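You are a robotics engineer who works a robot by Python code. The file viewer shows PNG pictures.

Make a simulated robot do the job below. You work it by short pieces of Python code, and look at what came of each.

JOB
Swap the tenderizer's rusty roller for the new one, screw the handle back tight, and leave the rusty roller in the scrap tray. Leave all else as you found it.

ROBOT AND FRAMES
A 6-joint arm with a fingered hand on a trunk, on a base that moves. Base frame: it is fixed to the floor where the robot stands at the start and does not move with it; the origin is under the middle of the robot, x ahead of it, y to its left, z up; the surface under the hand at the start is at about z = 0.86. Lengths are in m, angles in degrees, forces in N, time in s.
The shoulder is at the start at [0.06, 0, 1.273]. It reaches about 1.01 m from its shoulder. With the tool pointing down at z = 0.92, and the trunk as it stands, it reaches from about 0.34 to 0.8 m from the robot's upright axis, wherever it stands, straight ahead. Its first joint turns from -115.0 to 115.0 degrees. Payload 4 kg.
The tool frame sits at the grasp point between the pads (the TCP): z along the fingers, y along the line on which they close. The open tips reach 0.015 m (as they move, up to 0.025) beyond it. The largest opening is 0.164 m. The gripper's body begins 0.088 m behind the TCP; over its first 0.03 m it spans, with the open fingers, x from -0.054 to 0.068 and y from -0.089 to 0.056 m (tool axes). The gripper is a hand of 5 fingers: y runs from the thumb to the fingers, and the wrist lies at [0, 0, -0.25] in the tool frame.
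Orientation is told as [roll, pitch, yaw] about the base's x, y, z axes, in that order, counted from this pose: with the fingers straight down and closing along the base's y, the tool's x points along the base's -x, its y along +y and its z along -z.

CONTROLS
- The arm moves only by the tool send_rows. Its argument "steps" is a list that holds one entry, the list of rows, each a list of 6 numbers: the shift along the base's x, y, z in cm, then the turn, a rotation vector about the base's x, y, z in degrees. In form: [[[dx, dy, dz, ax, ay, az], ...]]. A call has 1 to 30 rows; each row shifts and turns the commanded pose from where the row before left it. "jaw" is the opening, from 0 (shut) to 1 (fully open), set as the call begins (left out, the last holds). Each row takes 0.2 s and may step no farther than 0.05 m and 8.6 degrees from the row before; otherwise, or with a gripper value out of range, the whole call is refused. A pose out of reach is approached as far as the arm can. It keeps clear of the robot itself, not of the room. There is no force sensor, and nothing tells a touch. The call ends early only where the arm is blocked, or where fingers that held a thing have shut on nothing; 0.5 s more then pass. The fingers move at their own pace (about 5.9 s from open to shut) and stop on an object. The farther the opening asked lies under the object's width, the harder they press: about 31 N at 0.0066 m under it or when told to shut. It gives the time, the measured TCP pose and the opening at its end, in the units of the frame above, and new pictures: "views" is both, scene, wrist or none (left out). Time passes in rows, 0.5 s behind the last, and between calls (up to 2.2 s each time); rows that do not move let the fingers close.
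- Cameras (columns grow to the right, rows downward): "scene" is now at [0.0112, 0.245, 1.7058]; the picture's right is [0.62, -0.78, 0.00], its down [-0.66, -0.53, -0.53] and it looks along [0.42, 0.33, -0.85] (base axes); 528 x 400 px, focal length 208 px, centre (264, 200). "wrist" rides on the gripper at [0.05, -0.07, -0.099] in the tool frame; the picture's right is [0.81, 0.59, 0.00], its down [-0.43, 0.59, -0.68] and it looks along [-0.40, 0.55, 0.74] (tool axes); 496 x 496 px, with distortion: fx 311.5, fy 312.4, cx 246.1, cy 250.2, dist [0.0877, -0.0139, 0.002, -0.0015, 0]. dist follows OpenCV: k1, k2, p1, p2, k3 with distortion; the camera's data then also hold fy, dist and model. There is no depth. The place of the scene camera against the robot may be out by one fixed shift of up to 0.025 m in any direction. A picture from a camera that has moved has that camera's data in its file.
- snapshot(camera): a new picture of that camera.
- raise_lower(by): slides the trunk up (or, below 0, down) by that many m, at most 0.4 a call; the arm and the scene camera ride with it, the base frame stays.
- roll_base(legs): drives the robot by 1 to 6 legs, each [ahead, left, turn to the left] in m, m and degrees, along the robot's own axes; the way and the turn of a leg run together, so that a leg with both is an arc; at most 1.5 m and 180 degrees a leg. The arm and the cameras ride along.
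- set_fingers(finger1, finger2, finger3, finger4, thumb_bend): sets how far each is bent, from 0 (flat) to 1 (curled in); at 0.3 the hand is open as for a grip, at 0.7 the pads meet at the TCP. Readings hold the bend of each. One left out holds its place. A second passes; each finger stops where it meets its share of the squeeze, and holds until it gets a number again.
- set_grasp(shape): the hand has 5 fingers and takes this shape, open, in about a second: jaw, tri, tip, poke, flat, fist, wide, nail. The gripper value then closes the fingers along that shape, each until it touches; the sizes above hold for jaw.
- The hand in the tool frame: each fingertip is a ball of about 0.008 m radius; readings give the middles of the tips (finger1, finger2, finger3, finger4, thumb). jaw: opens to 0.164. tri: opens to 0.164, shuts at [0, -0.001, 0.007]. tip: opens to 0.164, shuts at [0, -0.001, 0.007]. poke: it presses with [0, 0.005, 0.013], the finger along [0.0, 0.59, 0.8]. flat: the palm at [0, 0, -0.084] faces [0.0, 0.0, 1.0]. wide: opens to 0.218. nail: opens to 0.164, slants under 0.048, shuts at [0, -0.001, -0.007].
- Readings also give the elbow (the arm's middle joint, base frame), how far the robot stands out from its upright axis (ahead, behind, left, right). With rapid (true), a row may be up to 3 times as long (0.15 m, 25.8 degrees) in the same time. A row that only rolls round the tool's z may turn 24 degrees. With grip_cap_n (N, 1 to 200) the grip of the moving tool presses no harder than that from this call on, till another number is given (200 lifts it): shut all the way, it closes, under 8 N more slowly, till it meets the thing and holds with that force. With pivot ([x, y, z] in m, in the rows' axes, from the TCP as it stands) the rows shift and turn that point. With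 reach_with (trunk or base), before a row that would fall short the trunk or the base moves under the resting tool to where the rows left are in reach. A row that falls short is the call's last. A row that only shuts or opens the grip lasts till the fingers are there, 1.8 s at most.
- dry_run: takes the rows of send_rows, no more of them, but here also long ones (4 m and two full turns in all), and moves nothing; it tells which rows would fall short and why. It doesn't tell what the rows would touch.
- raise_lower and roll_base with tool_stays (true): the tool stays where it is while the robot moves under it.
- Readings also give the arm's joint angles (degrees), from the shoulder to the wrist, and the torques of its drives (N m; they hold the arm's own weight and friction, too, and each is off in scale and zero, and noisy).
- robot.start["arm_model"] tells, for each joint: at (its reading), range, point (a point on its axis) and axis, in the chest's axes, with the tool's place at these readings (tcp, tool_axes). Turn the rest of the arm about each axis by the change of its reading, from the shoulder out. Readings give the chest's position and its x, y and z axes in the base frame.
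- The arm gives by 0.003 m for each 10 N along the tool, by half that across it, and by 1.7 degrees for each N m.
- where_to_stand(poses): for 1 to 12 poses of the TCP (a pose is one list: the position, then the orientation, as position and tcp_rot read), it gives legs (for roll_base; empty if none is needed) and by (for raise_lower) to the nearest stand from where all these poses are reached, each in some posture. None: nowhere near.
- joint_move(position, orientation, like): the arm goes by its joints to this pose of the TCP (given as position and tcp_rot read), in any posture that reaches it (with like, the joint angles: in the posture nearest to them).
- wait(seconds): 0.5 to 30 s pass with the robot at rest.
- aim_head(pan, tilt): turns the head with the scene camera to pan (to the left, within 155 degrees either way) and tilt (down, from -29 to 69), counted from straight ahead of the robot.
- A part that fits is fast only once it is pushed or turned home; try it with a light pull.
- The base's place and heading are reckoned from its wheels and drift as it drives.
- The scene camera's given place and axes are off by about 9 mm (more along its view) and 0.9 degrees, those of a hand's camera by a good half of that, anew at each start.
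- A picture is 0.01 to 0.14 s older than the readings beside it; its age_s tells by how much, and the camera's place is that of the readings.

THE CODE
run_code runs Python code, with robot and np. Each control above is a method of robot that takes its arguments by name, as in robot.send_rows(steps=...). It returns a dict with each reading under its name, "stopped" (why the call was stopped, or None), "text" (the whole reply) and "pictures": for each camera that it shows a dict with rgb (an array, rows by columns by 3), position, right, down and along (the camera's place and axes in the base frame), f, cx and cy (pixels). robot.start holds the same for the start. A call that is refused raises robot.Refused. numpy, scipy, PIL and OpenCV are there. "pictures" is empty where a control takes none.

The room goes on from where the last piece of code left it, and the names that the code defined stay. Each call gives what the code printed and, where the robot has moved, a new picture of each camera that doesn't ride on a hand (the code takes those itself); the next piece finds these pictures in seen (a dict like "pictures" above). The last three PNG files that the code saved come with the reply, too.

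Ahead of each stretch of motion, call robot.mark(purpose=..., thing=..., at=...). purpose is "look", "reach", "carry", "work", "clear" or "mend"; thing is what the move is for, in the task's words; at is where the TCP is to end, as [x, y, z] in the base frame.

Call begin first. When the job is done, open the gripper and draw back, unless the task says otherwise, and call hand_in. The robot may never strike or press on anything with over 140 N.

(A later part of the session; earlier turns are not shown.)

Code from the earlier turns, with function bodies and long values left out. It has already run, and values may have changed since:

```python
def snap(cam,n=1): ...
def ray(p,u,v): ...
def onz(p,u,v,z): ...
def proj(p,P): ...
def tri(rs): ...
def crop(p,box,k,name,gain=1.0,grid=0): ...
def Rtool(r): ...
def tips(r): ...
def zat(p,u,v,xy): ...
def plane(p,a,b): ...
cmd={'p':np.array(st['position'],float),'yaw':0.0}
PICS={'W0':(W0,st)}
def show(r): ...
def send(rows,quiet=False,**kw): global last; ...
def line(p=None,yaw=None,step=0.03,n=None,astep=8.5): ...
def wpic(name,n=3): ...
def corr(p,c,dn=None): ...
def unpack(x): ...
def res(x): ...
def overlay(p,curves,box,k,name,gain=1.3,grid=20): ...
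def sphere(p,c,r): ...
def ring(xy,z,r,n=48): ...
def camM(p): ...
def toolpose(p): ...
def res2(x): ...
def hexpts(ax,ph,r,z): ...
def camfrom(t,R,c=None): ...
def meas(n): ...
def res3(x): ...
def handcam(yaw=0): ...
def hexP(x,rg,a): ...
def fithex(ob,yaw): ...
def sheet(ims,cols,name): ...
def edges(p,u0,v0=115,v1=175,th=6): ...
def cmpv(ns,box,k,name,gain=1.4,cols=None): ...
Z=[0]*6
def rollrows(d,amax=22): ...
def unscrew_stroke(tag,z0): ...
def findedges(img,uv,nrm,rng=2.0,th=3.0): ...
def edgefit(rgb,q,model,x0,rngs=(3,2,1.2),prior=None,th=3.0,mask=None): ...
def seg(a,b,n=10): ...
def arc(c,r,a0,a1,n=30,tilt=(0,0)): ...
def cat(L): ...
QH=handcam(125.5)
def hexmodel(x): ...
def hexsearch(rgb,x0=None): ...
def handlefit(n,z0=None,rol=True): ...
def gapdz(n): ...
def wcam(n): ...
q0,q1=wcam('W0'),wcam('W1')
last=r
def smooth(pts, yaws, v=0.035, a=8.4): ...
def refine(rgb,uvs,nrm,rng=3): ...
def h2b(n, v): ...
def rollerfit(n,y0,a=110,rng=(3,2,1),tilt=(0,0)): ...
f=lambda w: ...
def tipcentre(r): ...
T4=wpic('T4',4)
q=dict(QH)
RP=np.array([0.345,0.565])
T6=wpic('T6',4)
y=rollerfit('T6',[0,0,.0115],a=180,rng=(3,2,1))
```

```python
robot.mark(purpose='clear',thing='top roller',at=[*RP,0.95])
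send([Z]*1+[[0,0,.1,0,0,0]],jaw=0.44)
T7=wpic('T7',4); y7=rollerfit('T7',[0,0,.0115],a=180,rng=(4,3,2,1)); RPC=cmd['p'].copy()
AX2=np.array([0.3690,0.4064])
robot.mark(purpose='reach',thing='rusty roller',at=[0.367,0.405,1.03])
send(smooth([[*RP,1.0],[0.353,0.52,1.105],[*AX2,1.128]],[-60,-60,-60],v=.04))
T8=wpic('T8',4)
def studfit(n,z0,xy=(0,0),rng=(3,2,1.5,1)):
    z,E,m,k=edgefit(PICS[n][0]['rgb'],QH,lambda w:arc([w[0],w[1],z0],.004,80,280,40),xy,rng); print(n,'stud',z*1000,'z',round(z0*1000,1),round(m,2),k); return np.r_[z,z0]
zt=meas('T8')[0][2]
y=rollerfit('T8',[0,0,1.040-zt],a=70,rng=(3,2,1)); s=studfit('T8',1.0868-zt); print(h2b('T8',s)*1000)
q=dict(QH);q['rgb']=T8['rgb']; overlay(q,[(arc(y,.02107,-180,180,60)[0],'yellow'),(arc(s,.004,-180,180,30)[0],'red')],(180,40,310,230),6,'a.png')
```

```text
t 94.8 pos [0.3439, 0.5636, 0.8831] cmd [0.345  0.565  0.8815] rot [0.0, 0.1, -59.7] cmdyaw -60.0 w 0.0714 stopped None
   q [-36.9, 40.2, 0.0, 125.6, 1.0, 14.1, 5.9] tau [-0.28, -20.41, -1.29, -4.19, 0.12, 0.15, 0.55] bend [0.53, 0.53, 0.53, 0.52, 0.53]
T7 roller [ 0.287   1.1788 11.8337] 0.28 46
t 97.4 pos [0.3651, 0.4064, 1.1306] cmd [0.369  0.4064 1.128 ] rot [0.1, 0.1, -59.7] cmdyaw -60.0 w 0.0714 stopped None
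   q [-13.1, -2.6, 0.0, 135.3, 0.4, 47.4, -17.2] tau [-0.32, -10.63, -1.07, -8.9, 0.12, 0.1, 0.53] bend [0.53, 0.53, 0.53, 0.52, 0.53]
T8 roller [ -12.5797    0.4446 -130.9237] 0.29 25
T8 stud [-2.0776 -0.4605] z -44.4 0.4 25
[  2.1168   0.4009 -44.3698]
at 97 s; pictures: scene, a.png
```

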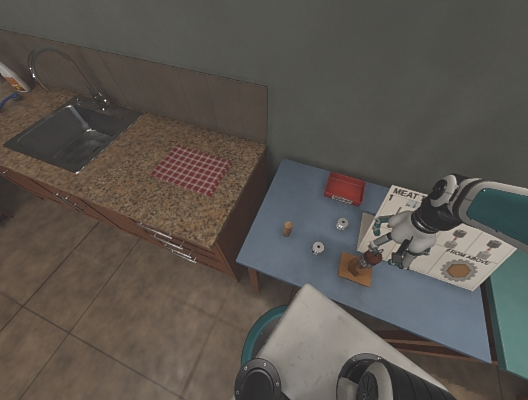

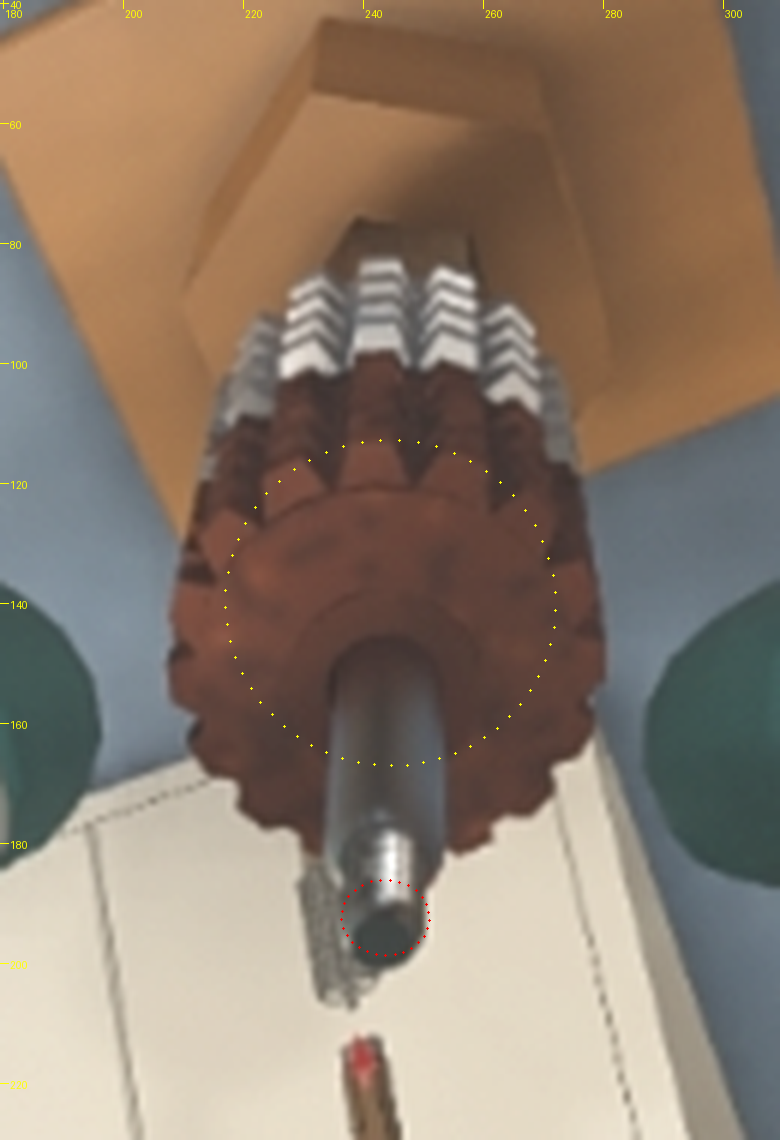

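```python
send(smooth([[0.3694,0.4062,1.10],[0.3694,0.4062,1.0285]],[-60,-60],v=.028))
T9=wpic('T9',4); zt=meas('T9')[0][2]
q=dict(QH);q['rgb']=T9['rgb']; overlay(q,[(arc([0,0,1.040-zt],.02107,-180,180,60)[0],'yellow'),(arc([0,0,1.0868-zt],.004,-180,180,30)[0],'red')],(140,110,350,380),5,'a.png',1.7)
```

```text
t 98.7 pos [0.3653, 0.404, 1.0306] cmd [0.3694 0.4062 1.0285] rot [-0.1, 0.2, -60.0] cmdyaw -60.0 w 0.0714 stopped None
   q [-13.0, 11.6, 0.0, 138.1, 0.4, 30.4, -17.3] tau [-0.17, -14.03, -1.13, -6.44, 0.13, 0.08, 0.51] bend [0.53, 0.53, 0.53, 0.52, 0.53]
at 99 s; pictures: scene, a.png
```

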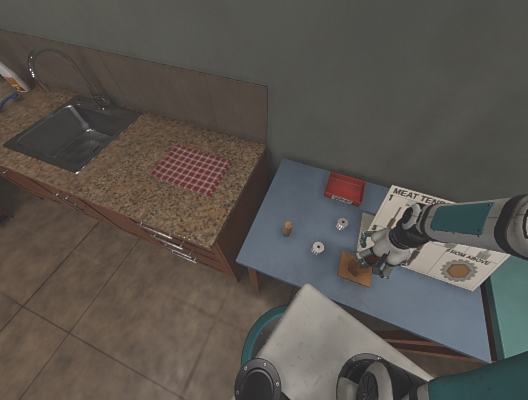

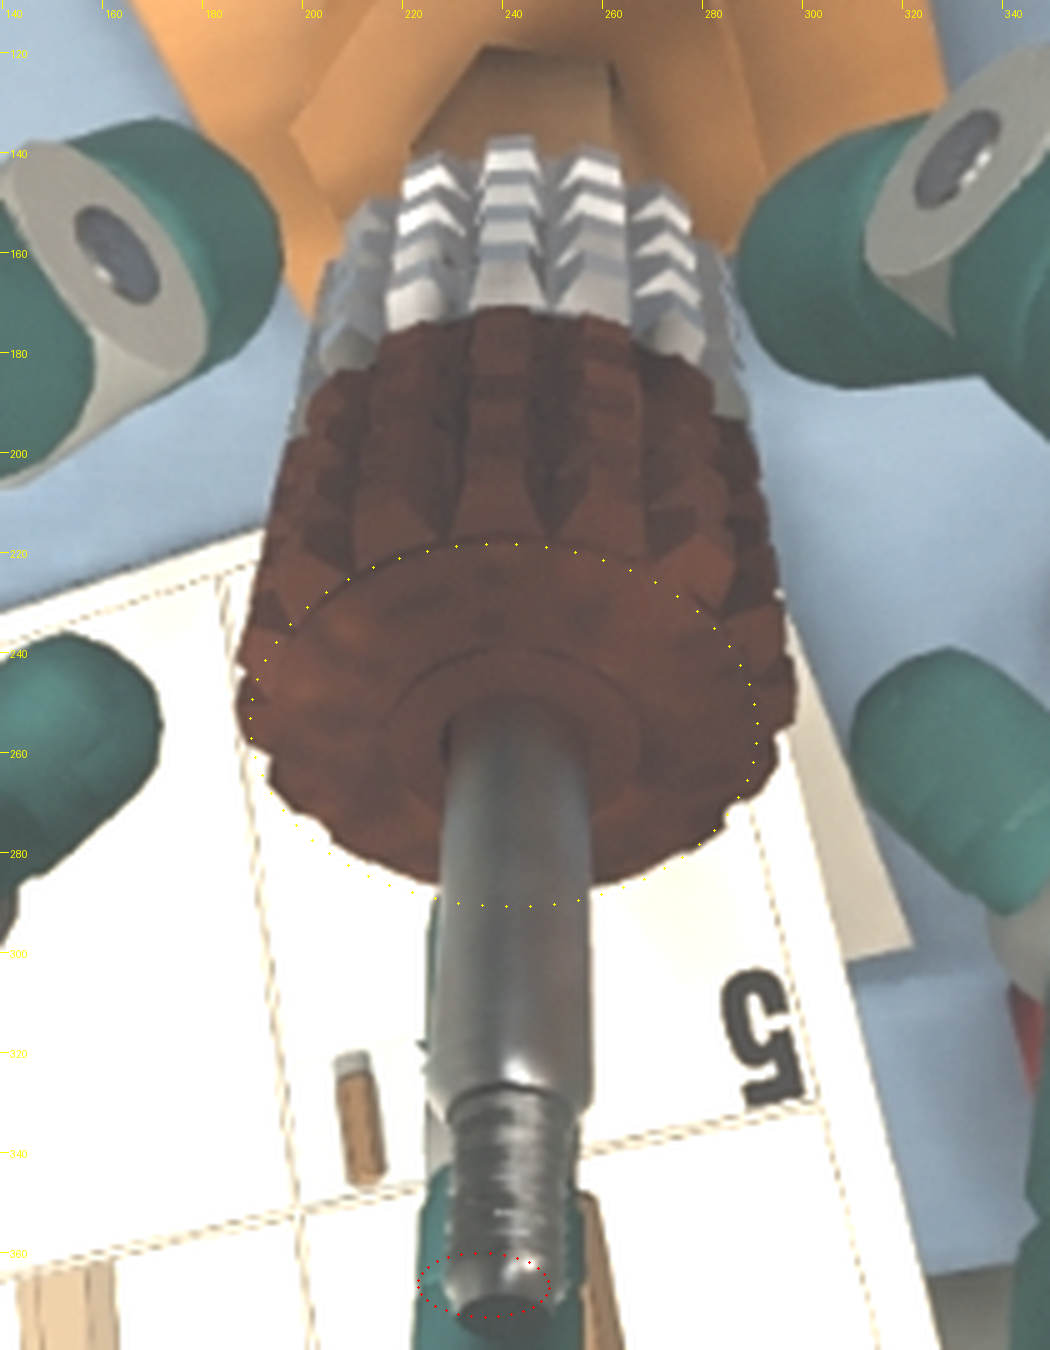

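```python
send(line([0.3694,0.4071,1.0275])+[Z,Z],jaw=0.0,grip_cap_n=14)
send([Z])
T10=wpic('T10',4); c=tipcentre(last)
if 0.043<last['width']<0.051:
    robot.mark(purpose='carry',thing='rusty roller',at=[0.668,0.615,0.888])
    send([[0,0,d,0,0,0] for d in (.4,.8,1.0,1.0)])
    T11=wpic('T11',4); tipcentre(last)
    cmpv(['T10','T11'],(170,70,310,380),4,'a.png',1.7)
```

```text
t 99.7 pos [0.3665, 0.4052, 1.0301] cmd [0.3694 0.4071 1.0275] rot [-0.1, 0.1, -59.8] cmdyaw -60.0 w 0.0451 stopped None
   q [-13.2, 11.8, 0.0, 137.9, 0.4, 30.3, -17.2] tau [0.36, -14.68, -1.39, -6.63, 0.19, 0.04, 0.46] bend [0.58, 0.57, 0.58, 0.58, 0.6]
t 100.4 pos [0.3664, 0.4051, 1.0296] cmd [0.3694 0.4071 1.0275] rot [-0.1, 0.1, -59.8] cmdyaw -60.0 w 0.0434 stopped None
   q [-13.2, 11.9, 0.0, 137.9, 0.4, 30.3, -17.2] tau [-0.02, -14.14, -1.19, -7.6, 0.14, -0.05, 0.52] bend [0.6, 0.59, 0.58, 0.6, 0.6]
tip centre hand [-2.29 -1.07 -6.1 ] base [ 2.36  0.86 -6.11] r 29.47
t 101.7 pos [0.3677, 0.4057, 1.062] cmd [0.3694 0.4071 1.0595] rot [-0.1, 0.1, -59.8] cmdyaw -60.0 w 0.0434 stopped None
   q [-13.2, 6.9, 0.0, 137.5, 0.3, 35.7, -17.1] tau [0.26, -13.41, -1.34, -8.47, 0.27, 0.09, 0.45] bend [0.6, 0.59, 0.58, 0.6, 0.6]
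tip centre hand [-2.29 -1.07 -6.1 ] base [ 2.36  0.86 -6.11] r 29.47
at 102 s; pictures: scene, a.png
```

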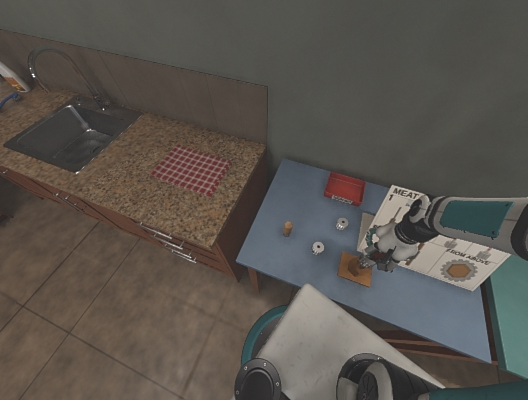

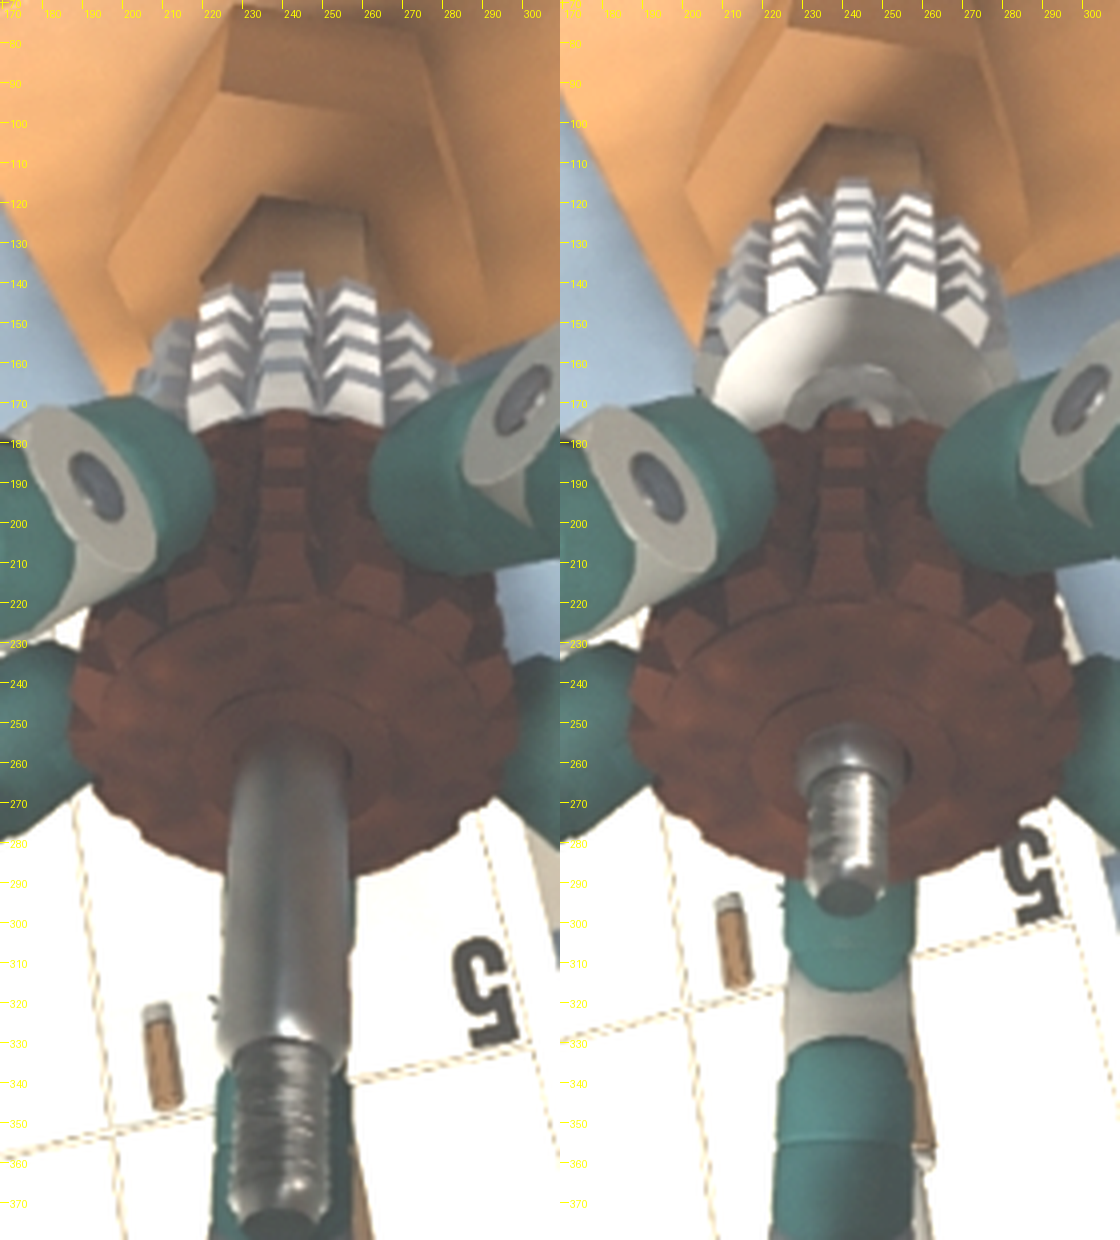

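```python
def chain(pre,pts,yaws,post=(),**kw):
    sv=cmd['p'].copy(); sy=cmd['yaw']
    if len(pre): a=np.array(pre,float); cmd['p']=sv+a[:,:3].sum(0)/100; cmd['yaw']=sy+a[:,5].sum()
    rows=list(pre)+smooth(pts,yaws,**kw)+list(post); cmd['p']=sv; cmd['yaw']=sy; return rows
send([[0,0,d,0,0,0] for d in (.8,1.2,1.4,1.6,1.8)])
T12=wpic('T12',3); cmpv(['T8','T12'],(170,30,310,310),4,'b.png',1.5)
y=rollerfit('T12',[-.002,0,1.0045-meas('T12')[0][2]],a=100,rng=(3,2,1)); print(meas('T12')[0]+h2b('T12',y))
if abs(meas('T12')[0][2]+y[2]-1.0045)<.008:
    rows=smooth([[0.43,0.56,1.13],[0.56,0.635,1.07],[0.662,0.622,0.965]],[-60,-60,-60],v=.04)
    print(robot.dry_run(steps=[[[float(x) for x in r] for r in rows]])['text'])
    send(rows); T13=wpic('T13',3); crop(T13,(0,0,496,496),2,'a.png',1.4,20)
    S8=snap('scene',3); crop(S8,(270,130,450,300),6,'c.png',1.4,10)
```

```text
t 103.3 pos [0.3678, 0.4062, 1.129] cmd [0.3694 0.4071 1.1275] rot [-0.1, 0.1, -59.8] cmdyaw -60.0 w 0.0432 stopped None
   q [-13.3, -2.1, 0.0, 135.1, 0.3, 47.1, -16.9] tau [0.26, -11.22, -1.53, -9.25, 0.26, 0.16, 0.48] bend [0.6, 0.59, 0.58, 0.6, 0.6]
T12 roller [  -1.6539    1.1299 -125.1211] 0.11 53
[0.3688 0.4054 1.0041]
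every row is in reach
fingertips at the last pose, as now bent (base frame): [[0.638, 0.64, 0.961], [0.672, 0.649, 0.961], [0.691, 0.617, 0.961], [0.666, 0.592, 0.961], [0.636, 0.607, 0.961]]
t 106.2 pos [0.6586, 0.6204, 0.9661] cmd [0.662 0.622 0.965] rot [-0.3, 0.3, -59.9] cmdyaw -60.0 w 0.0432 stopped None
   q [-24.9, 62.7, 0.0, 59.3, 0.3, 58.0, -5.2] tau [-0.29, -30.53, -1.3, -10.59, 0.07, 0.07, 0.51] bend [0.6, 0.59, 0.58, 0.6, 0.6]
at 106 s; pictures: scene, b.png, a.png, c.png
```

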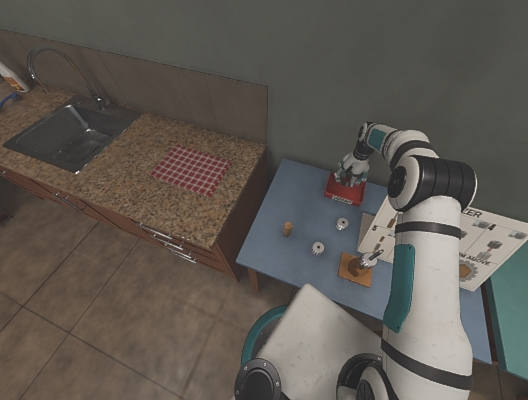

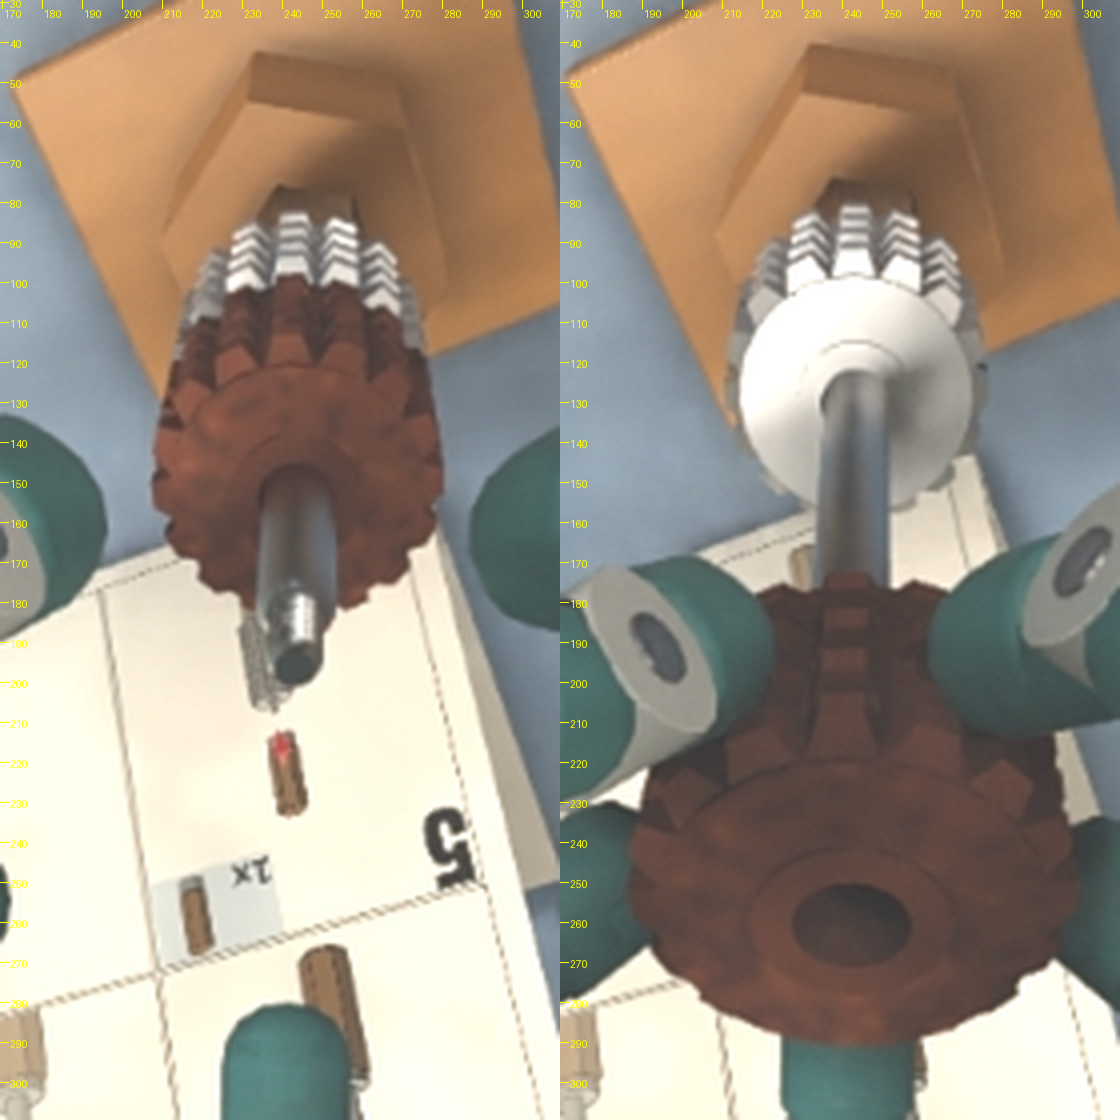

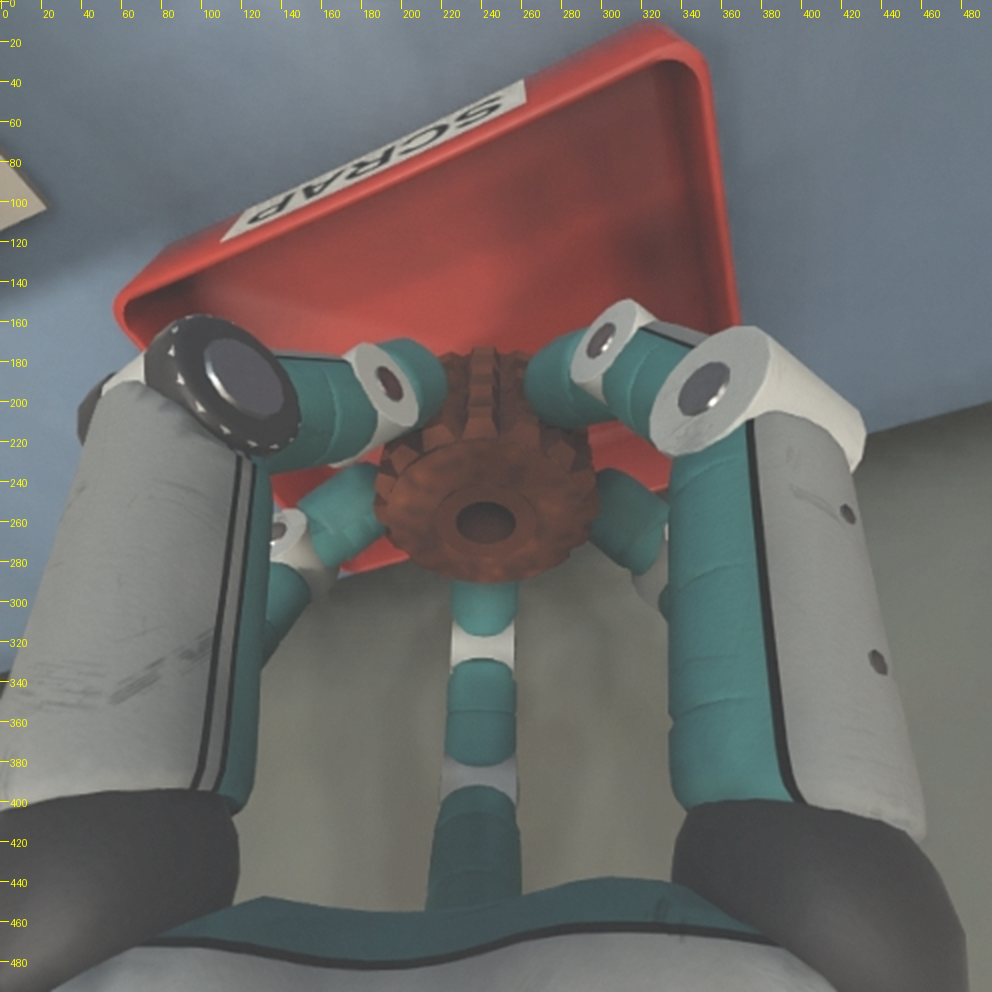

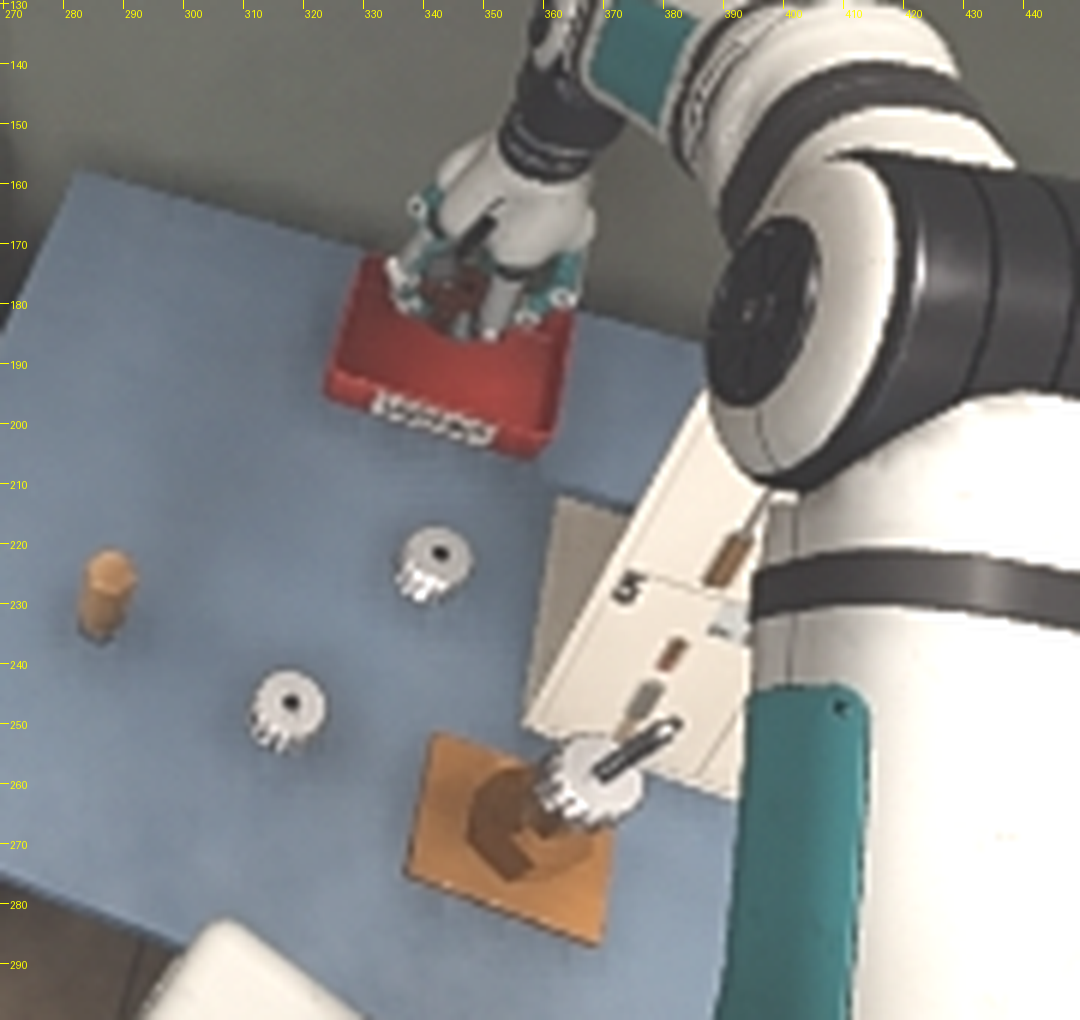

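```python
q13=wcam('T13'); q6=wcam('T6')
print(tri([ray(q13,350,30),ray(q0,233,283)]))
nT=np.array([.957,.290]); eT=np.array([-.290,.957])
for z in (.885,.89,.895):
    f=lambda q,uv:(lambda P:(round(P[:2]@nT,4),round(P[:2]@eT,4)))(onz(q,*uv,z))
    print(z,'near inner',[f(q13,uv) for uv in [(320,33.5),(200,88),(70,148)]],'left inner',[f(q13,uv) for uv in [(351,50),(363,155)]],'right inner',f(q13,(66,165)),'far outer',f(q13,(180,283.5)),[f(q0,uv) for uv in [(190,315),(125,288)]],'W0 near',[f(q0,uv) for uv in [(225,278),(150,239.5)]])
print('foot',[onz(q13,u,v,.8595)[:2]@nT for u,v in [(315,13),(85,122)]])
print('tcp',meas('T13')[0][:2]@nT,meas('T13')[0][:2]@eT)
# finger joints in the finger's own plane
for nm,uv in (('dip',(300,169.5)),('pip',(351,194))):
    o,d=ray(QH,*uv); a=np.radians(-36.5); n_=np.array([-np.sin(a),np.cos(a),0]); P=o+d*((0.009-o@n_)/(d@n_)); print(nm,P@[np.cos(a),np.sin(a),0],P[2])
print('new roller',onz(q1,372.8,168.5,.8945),onz(S8,342.8,221.7,.894),onz(S8,318,246.5,.894),onz(S8,287.8,224.7,.954))
```

```text
(array([0.5972, 0.676 , 0.894 ]), [0.0016090556453337923, 0.0016090556453339608])
0.885 near inner [(np.float64(0.7664), np.float64(0.4607)), (np.float64(0.7653), np.float64(0.3964)), (np.float64(0.7668), np.float64(0.3076))] left inner [(np.float64(0.7787), np.float64(0.4733)), (np.float64(0.8363), np.float64(0.4719))] right inner (np.float64(0.7746), np.float64(0.297)) far outer (np.float64(0.8996), np.float64(0.3052)) [(np.float64(0.903), np.float64(0.4708)), (np.float64(0.9033), np.float64(0.3393))] W0 near [(np.float64(0.7734), np.float64(0.4624)), (np.float64(0.7725), np.float64(0.3224))]
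0.89 near inner [(np.float64(0.7653), np.float64(0.4602)), (np.float64(0.7643), np.float64(0.3977)), (np.float64(0.7657), np.float64(0.3112))] left inner [(np.float64(0.7773), np.float64(0.4724)), (np.float64(0.8333), np.float64(0.4711))] right inner (np.float64(0.7733), np.float64(0.3009)) far outer (np.float64(0.8949), np.float64(0.3088)) [(np.float64(0.8964), np.float64(0.4677)), (np.float64(0.8968), np.float64(0.338))] W0 near [(np.float64(0.7686), np.float64(0.4594)), (np.float64(0.7678), np.float64(0.3213))]
0.895 near inner [(np.float64(0.7642), np.float64(0.4597)), (np.float64(0.7632), np.float64(0.3989)), (np.float64(0.7646), np.float64(0.3148))] left inner [(np.float64(0.7759), np.float64(0.4715)), (np.float64(0.8303), np.float64(0.4702))] right inner (np.float64(0.772), np.float64(0.3048)) far outer (np.float64(0.8902), np.float64(0.3125)) [(np.float64(0.8899), np.float64(0.4646)), (np.float64(0.8902), np.float64(0.3367))] W0 near [(np.float64(0.7639), np.float64(0.4565)), (np.float64(0.763), np.float64(0.3203))]
foot [np.float64(0.762417871368272), np.float64(0.7619782464752222)]
tcp 0.8102918061491035 0.4033031646221326
dip 0.045311719272805286 0.010203820767544336
pip 0.05754007555229524 0.03950005658665715
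new roller [0.5024 0.5358 0.8945] [0.5029 0.5498 0.894 ] [0.3401 0.5761 0.894 ] [0.3163 0.7151 0.954 ]
at 106 s; pictures: none, as the robot has not moved
```

```python
print('far edge',[onz(q13,u,v,.8595)[:2]@nT for u,v in [(434,216),(494,200.5),(2,335)]])
TP=np.array([0.6785,0.622])
robot.mark(purpose='carry',thing='rusty roller',at=[0.675,0.621,0.888])
send(smooth([[*TP,0.93],[*TP,0.897]],[-60,-60],v=.025)+[[0,0,-.7,0,0,0],[0,0,-.4,0,0,0]])
T14=wpic('T14',3); print(toolpose(T14)[0]); crop(T14,(0,0,496,496),2,'a.png',1.4,20)
```

```text
far edge [np.float64(0.9260926659969028), np.float64(0.9266914289860677), np.float64(0.9253618482996598)]
t 107.6 pos [0.6764, 0.6216, 0.8906] cmd [0.6785 0.622  0.886 ] rot [0.0, 0.2, -59.9] cmdyaw -60.0 w 0.0432 stopped None
   q [-24.3, 74.4, 0.0, 48.6, 0.3, 56.9, -5.8] tau [0.03, -27.54, -1.16, -8.21, 0.14, -0.08, 0.5] bend [0.6, 0.59, 0.58, 0.6, 0.6]
[0.6757 0.622  0.8914]
at 108 s; pictures: scene, a.png
```

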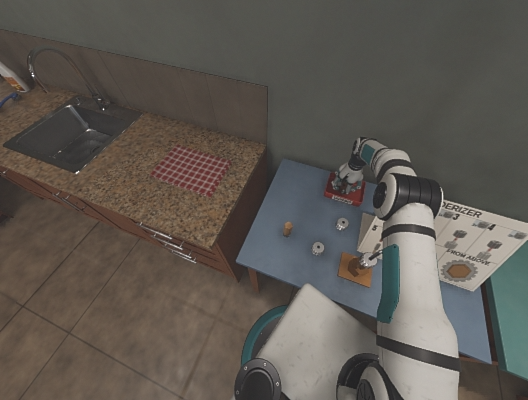

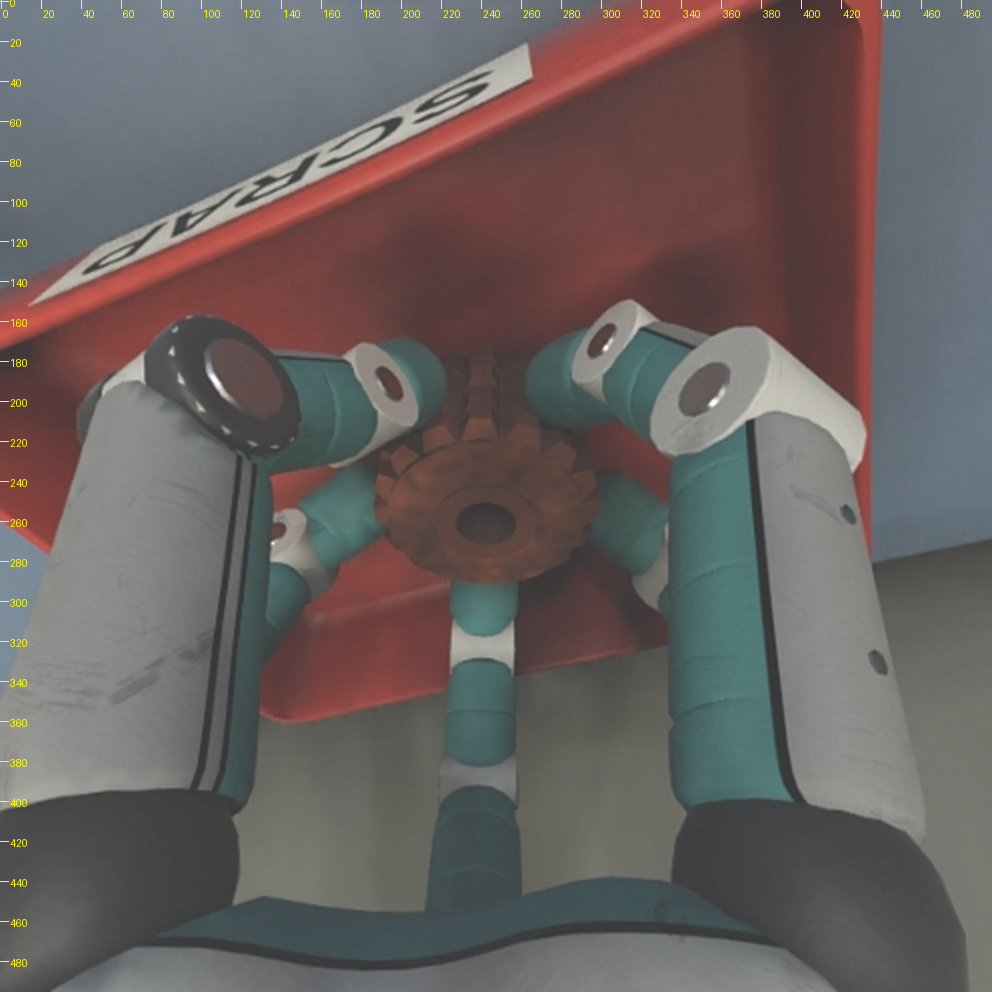

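```python
robot.mark(purpose='clear',thing='rusty roller',at=[0.676,0.621,0.94])
send([[0,0,.2,0,0,0],Z],jaw=0.365)
send([[0,0,d,0,0,0] for d in (1.0,2.0,2.2)])
T15=wpic('T15',2); crop(T15,(0,0,496,496),2,'b.png',1.4,20)
NP=np.array([0.5065,0.5365])
robot.mark(purpose='reach',thing='new roller',at=[0.504,0.535,0.884])
send(smooth([[0.60,0.602,0.968],[*NP,0.945]],[-76,-92],v=.035),jaw=0.43)
N1=wpic('N1',4); crop(N1,(0,0,496,496),2,'a.png',1.4,20)
S9=snap('scene',3); crop(S9,(270,130,450,300),6,'c.png',1.4,10)
```

```text
t 108.5 pos [0.6764, 0.6212, 0.8899] cmd [0.6785 0.622  0.888 ] rot [-0.1, 0.2, -59.9] cmdyaw -60.0 w 0.0467 stopped None
   q [-24.3, 74.6, 0.0, 48.4, 0.3, 56.9, -5.8] tau [0.37, -31.57, -1.3, -8.87, 0.21, 0.11, 0.52] bend [0.59, 0.58, 0.57, 0.58, 0.6]
t 109.9 pos [0.6749, 0.6216, 0.9405] cmd [0.6785 0.622  0.94  ] rot [0.0, 0.2, -59.9] cmdyaw -60.0 w 0.0599 stopped None
   q [-24.4, 68.5, 0.0, 52.3, 0.3, 59.1, -5.8] tau [0.31, -30.65, -1.34, -9.95, 0.17, 0.17, 0.44] bend [0.56, 0.55, 0.55, 0.56, 0.56]
t 111.5 pos [0.5034, 0.5347, 0.9448] cmd [0.5065 0.5365 0.945 ] rot [0.0, 0.2, -91.9] cmdyaw -92.0 w 0.0698 stopped None
   q [-23.6, 41.3, 0.0, 105.3, 0.4, 33.2, 25.4] tau [-0.49, -23.7, -1.17, -7.17, 0.11, 0.1, 0.54] bend [0.53, 0.53, 0.53, 0.53, 0.53]
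at 111 s; pictures: scene, b.png, a.png, c.png
```

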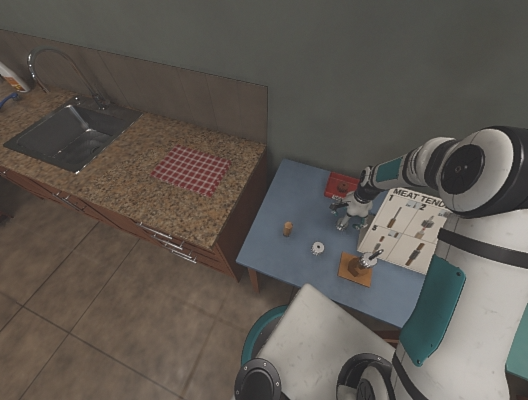

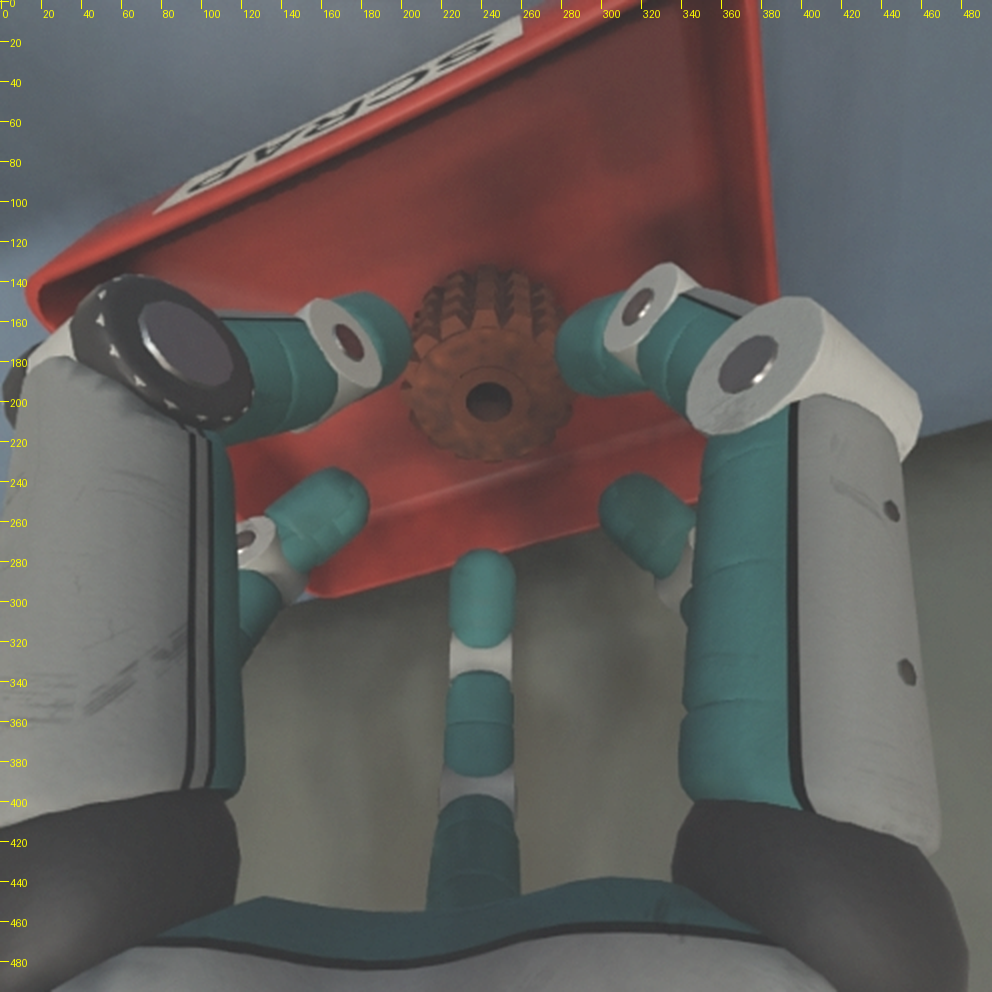

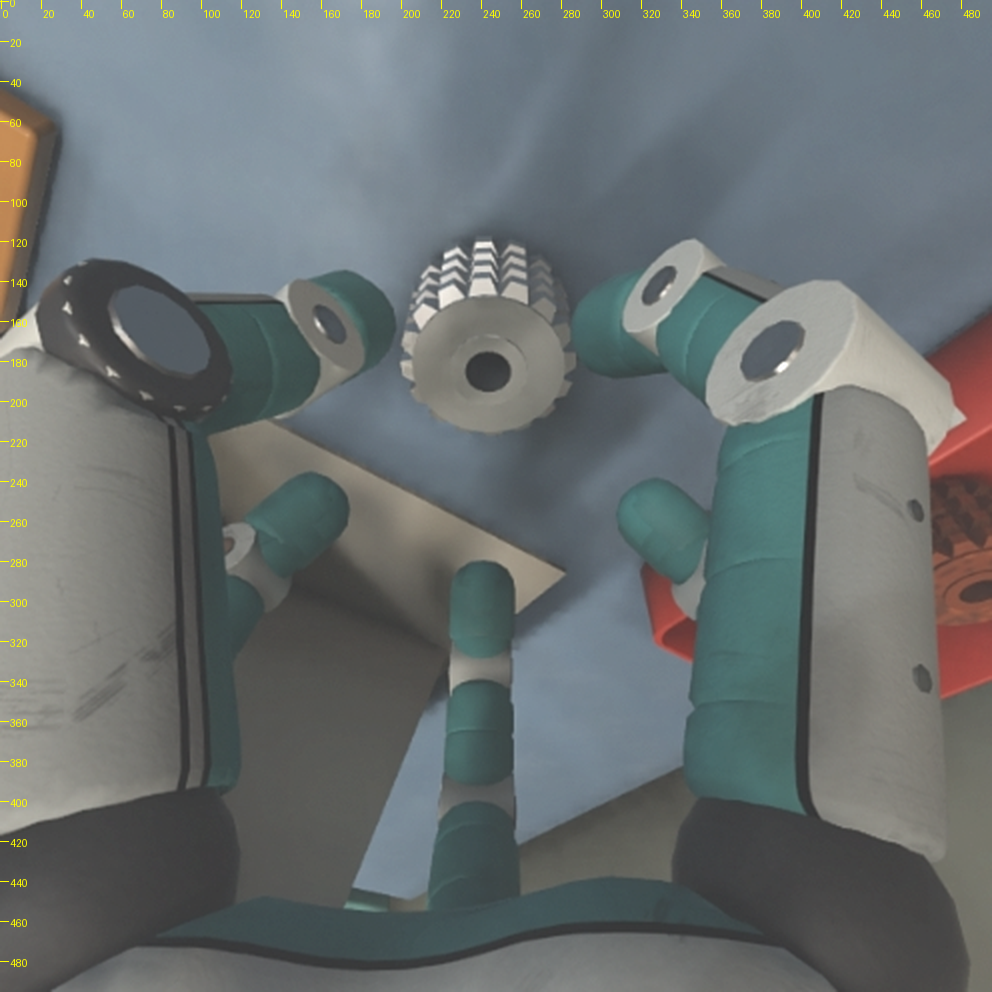

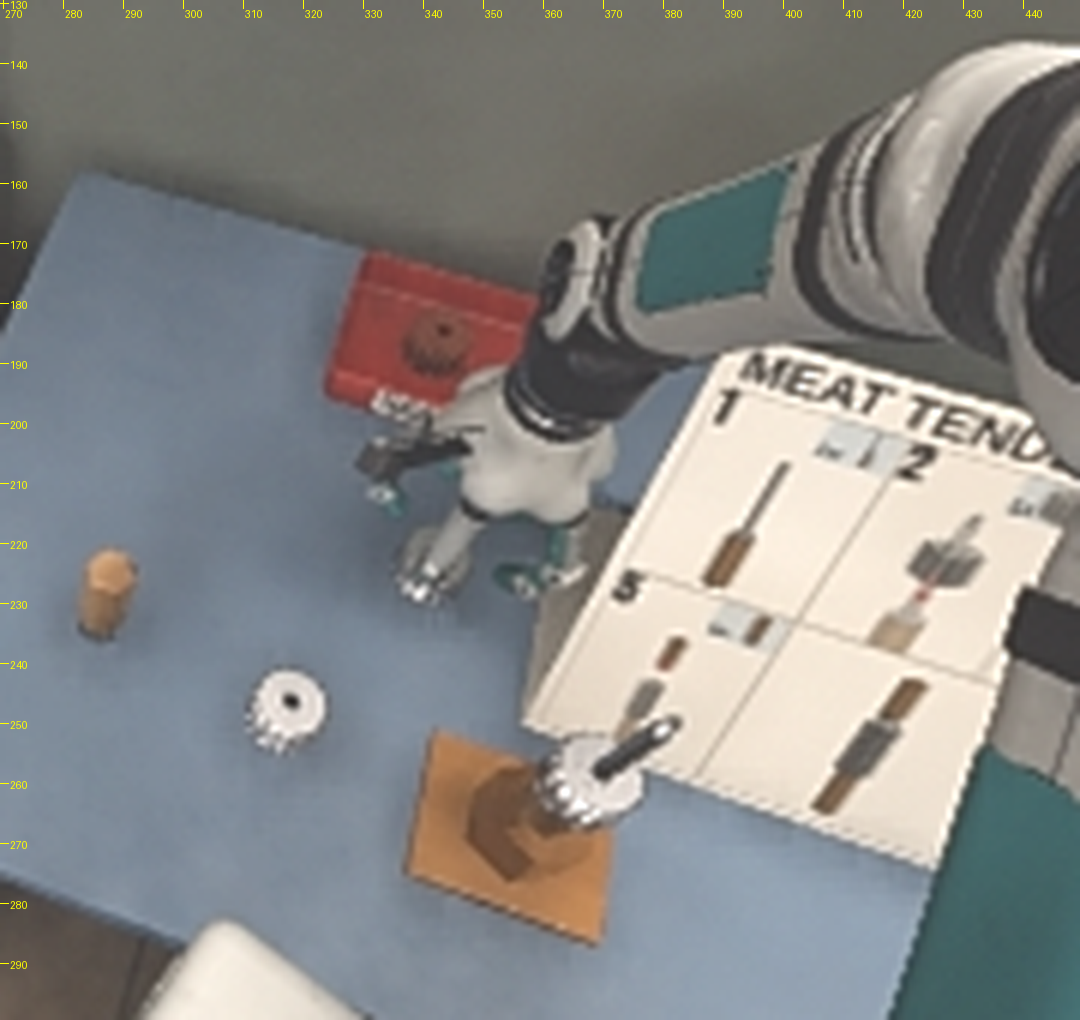

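```python
def borefit(n,z0,uv,rng=(4,2,1),free=False):
    p0=onz(QH,*uv,z0)
    if free:
        w,E,m,k=edgefit(PICS[n][0]['rgb'],QH,lambda w:arc(w,RB,-180,174,60),p0,rng,th=1.5); print(n,'bore',w*1000,round(m,2),k); return w
    w,E,m,k=edgefit(PICS[n][0]['rgb'],QH,lambda w:arc([w[0],w[1],z0],w[2],-180,174,60),[p0[0],p0[1],.0062],rng,th=1.5)
    print(n,'bore',w*1000,'z',round(z0*1000,1),round(m,2),k); return np.r_[w[:2],z0]
zt=meas('N1')[0][2]
y=rollerfit('N1',onz(QH,243,181,.8935-zt),a=120); b=borefit('N1',.8945-zt,(243,184.5)); d=h2b('N1',b); print(d*1000,h2b('N1',y)*1000)
if np.linalg.norm(d[:2])<.008:
    tgt=cmd['p'][:2]+d[:2]
    send(smooth([[*tgt,0.915],[*tgt,0.8815]],[-92,-92],v=.022))
    N2=wpic('N2',4); zt=meas('N2')[0][2]
    y=rollerfit('N2',[0,0,.8935-zt],a=120,rng=(5,3,2,1)); b=borefit('N2',.8945-zt,proj(QH,y)[0]+[0,1]); print(h2b('N2',b)*1000)
    q=dict(QH);q['rgb']=N2['rgb']; overlay(q,[(arc(y,.02107,-180,180,60)[0],'yellow'),(arc(b,.0062,-180,180,30)[0],'red')],(140,110,350,340),5,'a.png',1.5)
```

```text
N1 roller [  0.4222  -0.3414 -48.9934] 0.21 54
N1 bore [-1.3127 -0.2934  6.3945] z -50.1 0.02 60
[  1.2319  -0.3774 -50.1093] [ -0.1186   0.7088 -48.9912]
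t 112.6 pos [0.5046, 0.5349, 0.8833] cmd [0.5077 0.5361 0.8815] rot [0.1, 0.1, -91.7] cmdyaw -92.0 w 0.0698 stopped None
   q [-23.5, 49.7, 0.0, 102.1, 0.4, 28.1, 25.2] tau [-0.11, -24.46, -1.26, -6.74, 0.2, 0.03, 0.48] bend [0.53, 0.53, 0.53, 0.53, 0.53]
N2 roller [ 2.444   0.7946 12.4567] 0.19 45
N2 bore [-0.2844  0.8915  6.4768] z 11.7 0.02 60
[-0.3235 -0.898  11.6802]
at 113 s; pictures: scene, a.png
```

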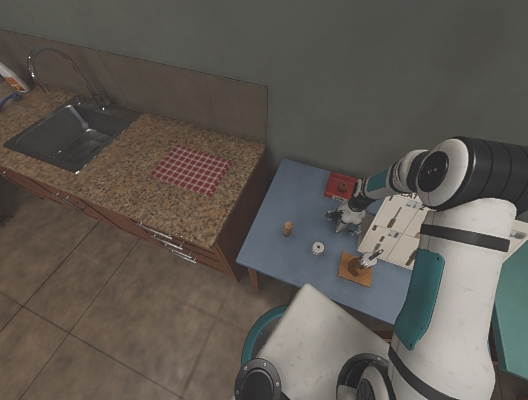

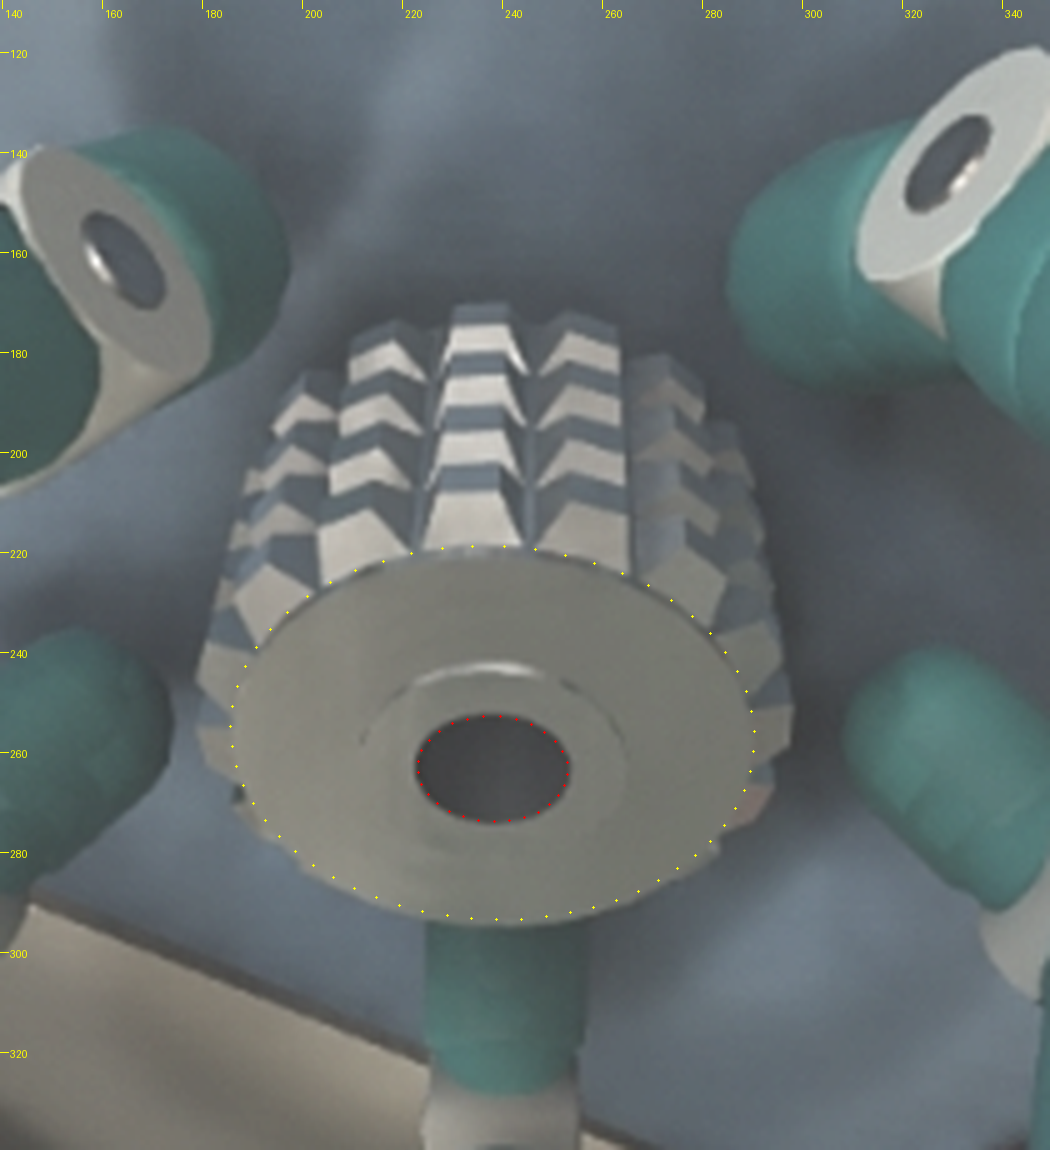

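```python
send([Z],jaw=0.0,grip_cap_n=14)
N3=wpic('N3',4); c=tipcentre(last)
b=borefit('N3',.0117,(240,263))
if 0.043<last['width']<0.054:
    robot.mark(purpose='carry',thing='new roller',at=[0.367,0.405,1.03])
    send(smooth([[0.506,0.538,0.93],[0.45,0.53,1.07],[0.40,0.465,1.145],[0.3694,0.4068,1.15]],[-92,-78,-66,-60],v=.04))
    N4=wpic('N4',6); c=tipcentre(last)
    crop(N4,(170,20,310,310),5,'a.png',1.4,10)
```

```text
t 114.5 pos [0.5052, 0.5347, 0.8815] cmd [0.5077 0.5361 0.8815] rot [0.1, 0.1, -91.7] cmdyaw -92.0 w 0.0455 stopped None
   q [-23.6, 49.7, 0.0, 102.2, 0.4, 27.9, 25.2] tau [-0.12, -25.58, -1.27, -6.85, 0.22, 0.03, 0.51] bend [0.59, 0.59, 0.6, 0.6, 0.59]
tip centre hand [ 0.75 -0.52 -6.28] base [-0.27  0.88 -6.28] r 29.54
N3 bore [-2.3247 -0.9068  6.5189] z 11.7 0.02 60
t 117.1 pos [0.3654, 0.4064, 1.1508] cmd [0.3694 0.4068 1.15  ] rot [-0.3, 0.3, -59.9] cmdyaw -60.0 w 0.0456 stopped None
   q [-13.2, -4.7, 0.0, 133.9, 0.3, 51.0, -16.9] tau [-0.26, -11.0, -1.32, -9.93, 0.12, 0.12, 0.54] bend [0.59, 0.59, 0.6, 0.6, 0.59]
tip centre hand [-0.02 -1.46 -6.08] base [ 0.11  1.46 -6.08] r 29.45
at 117 s; pictures: scene, a.png
```

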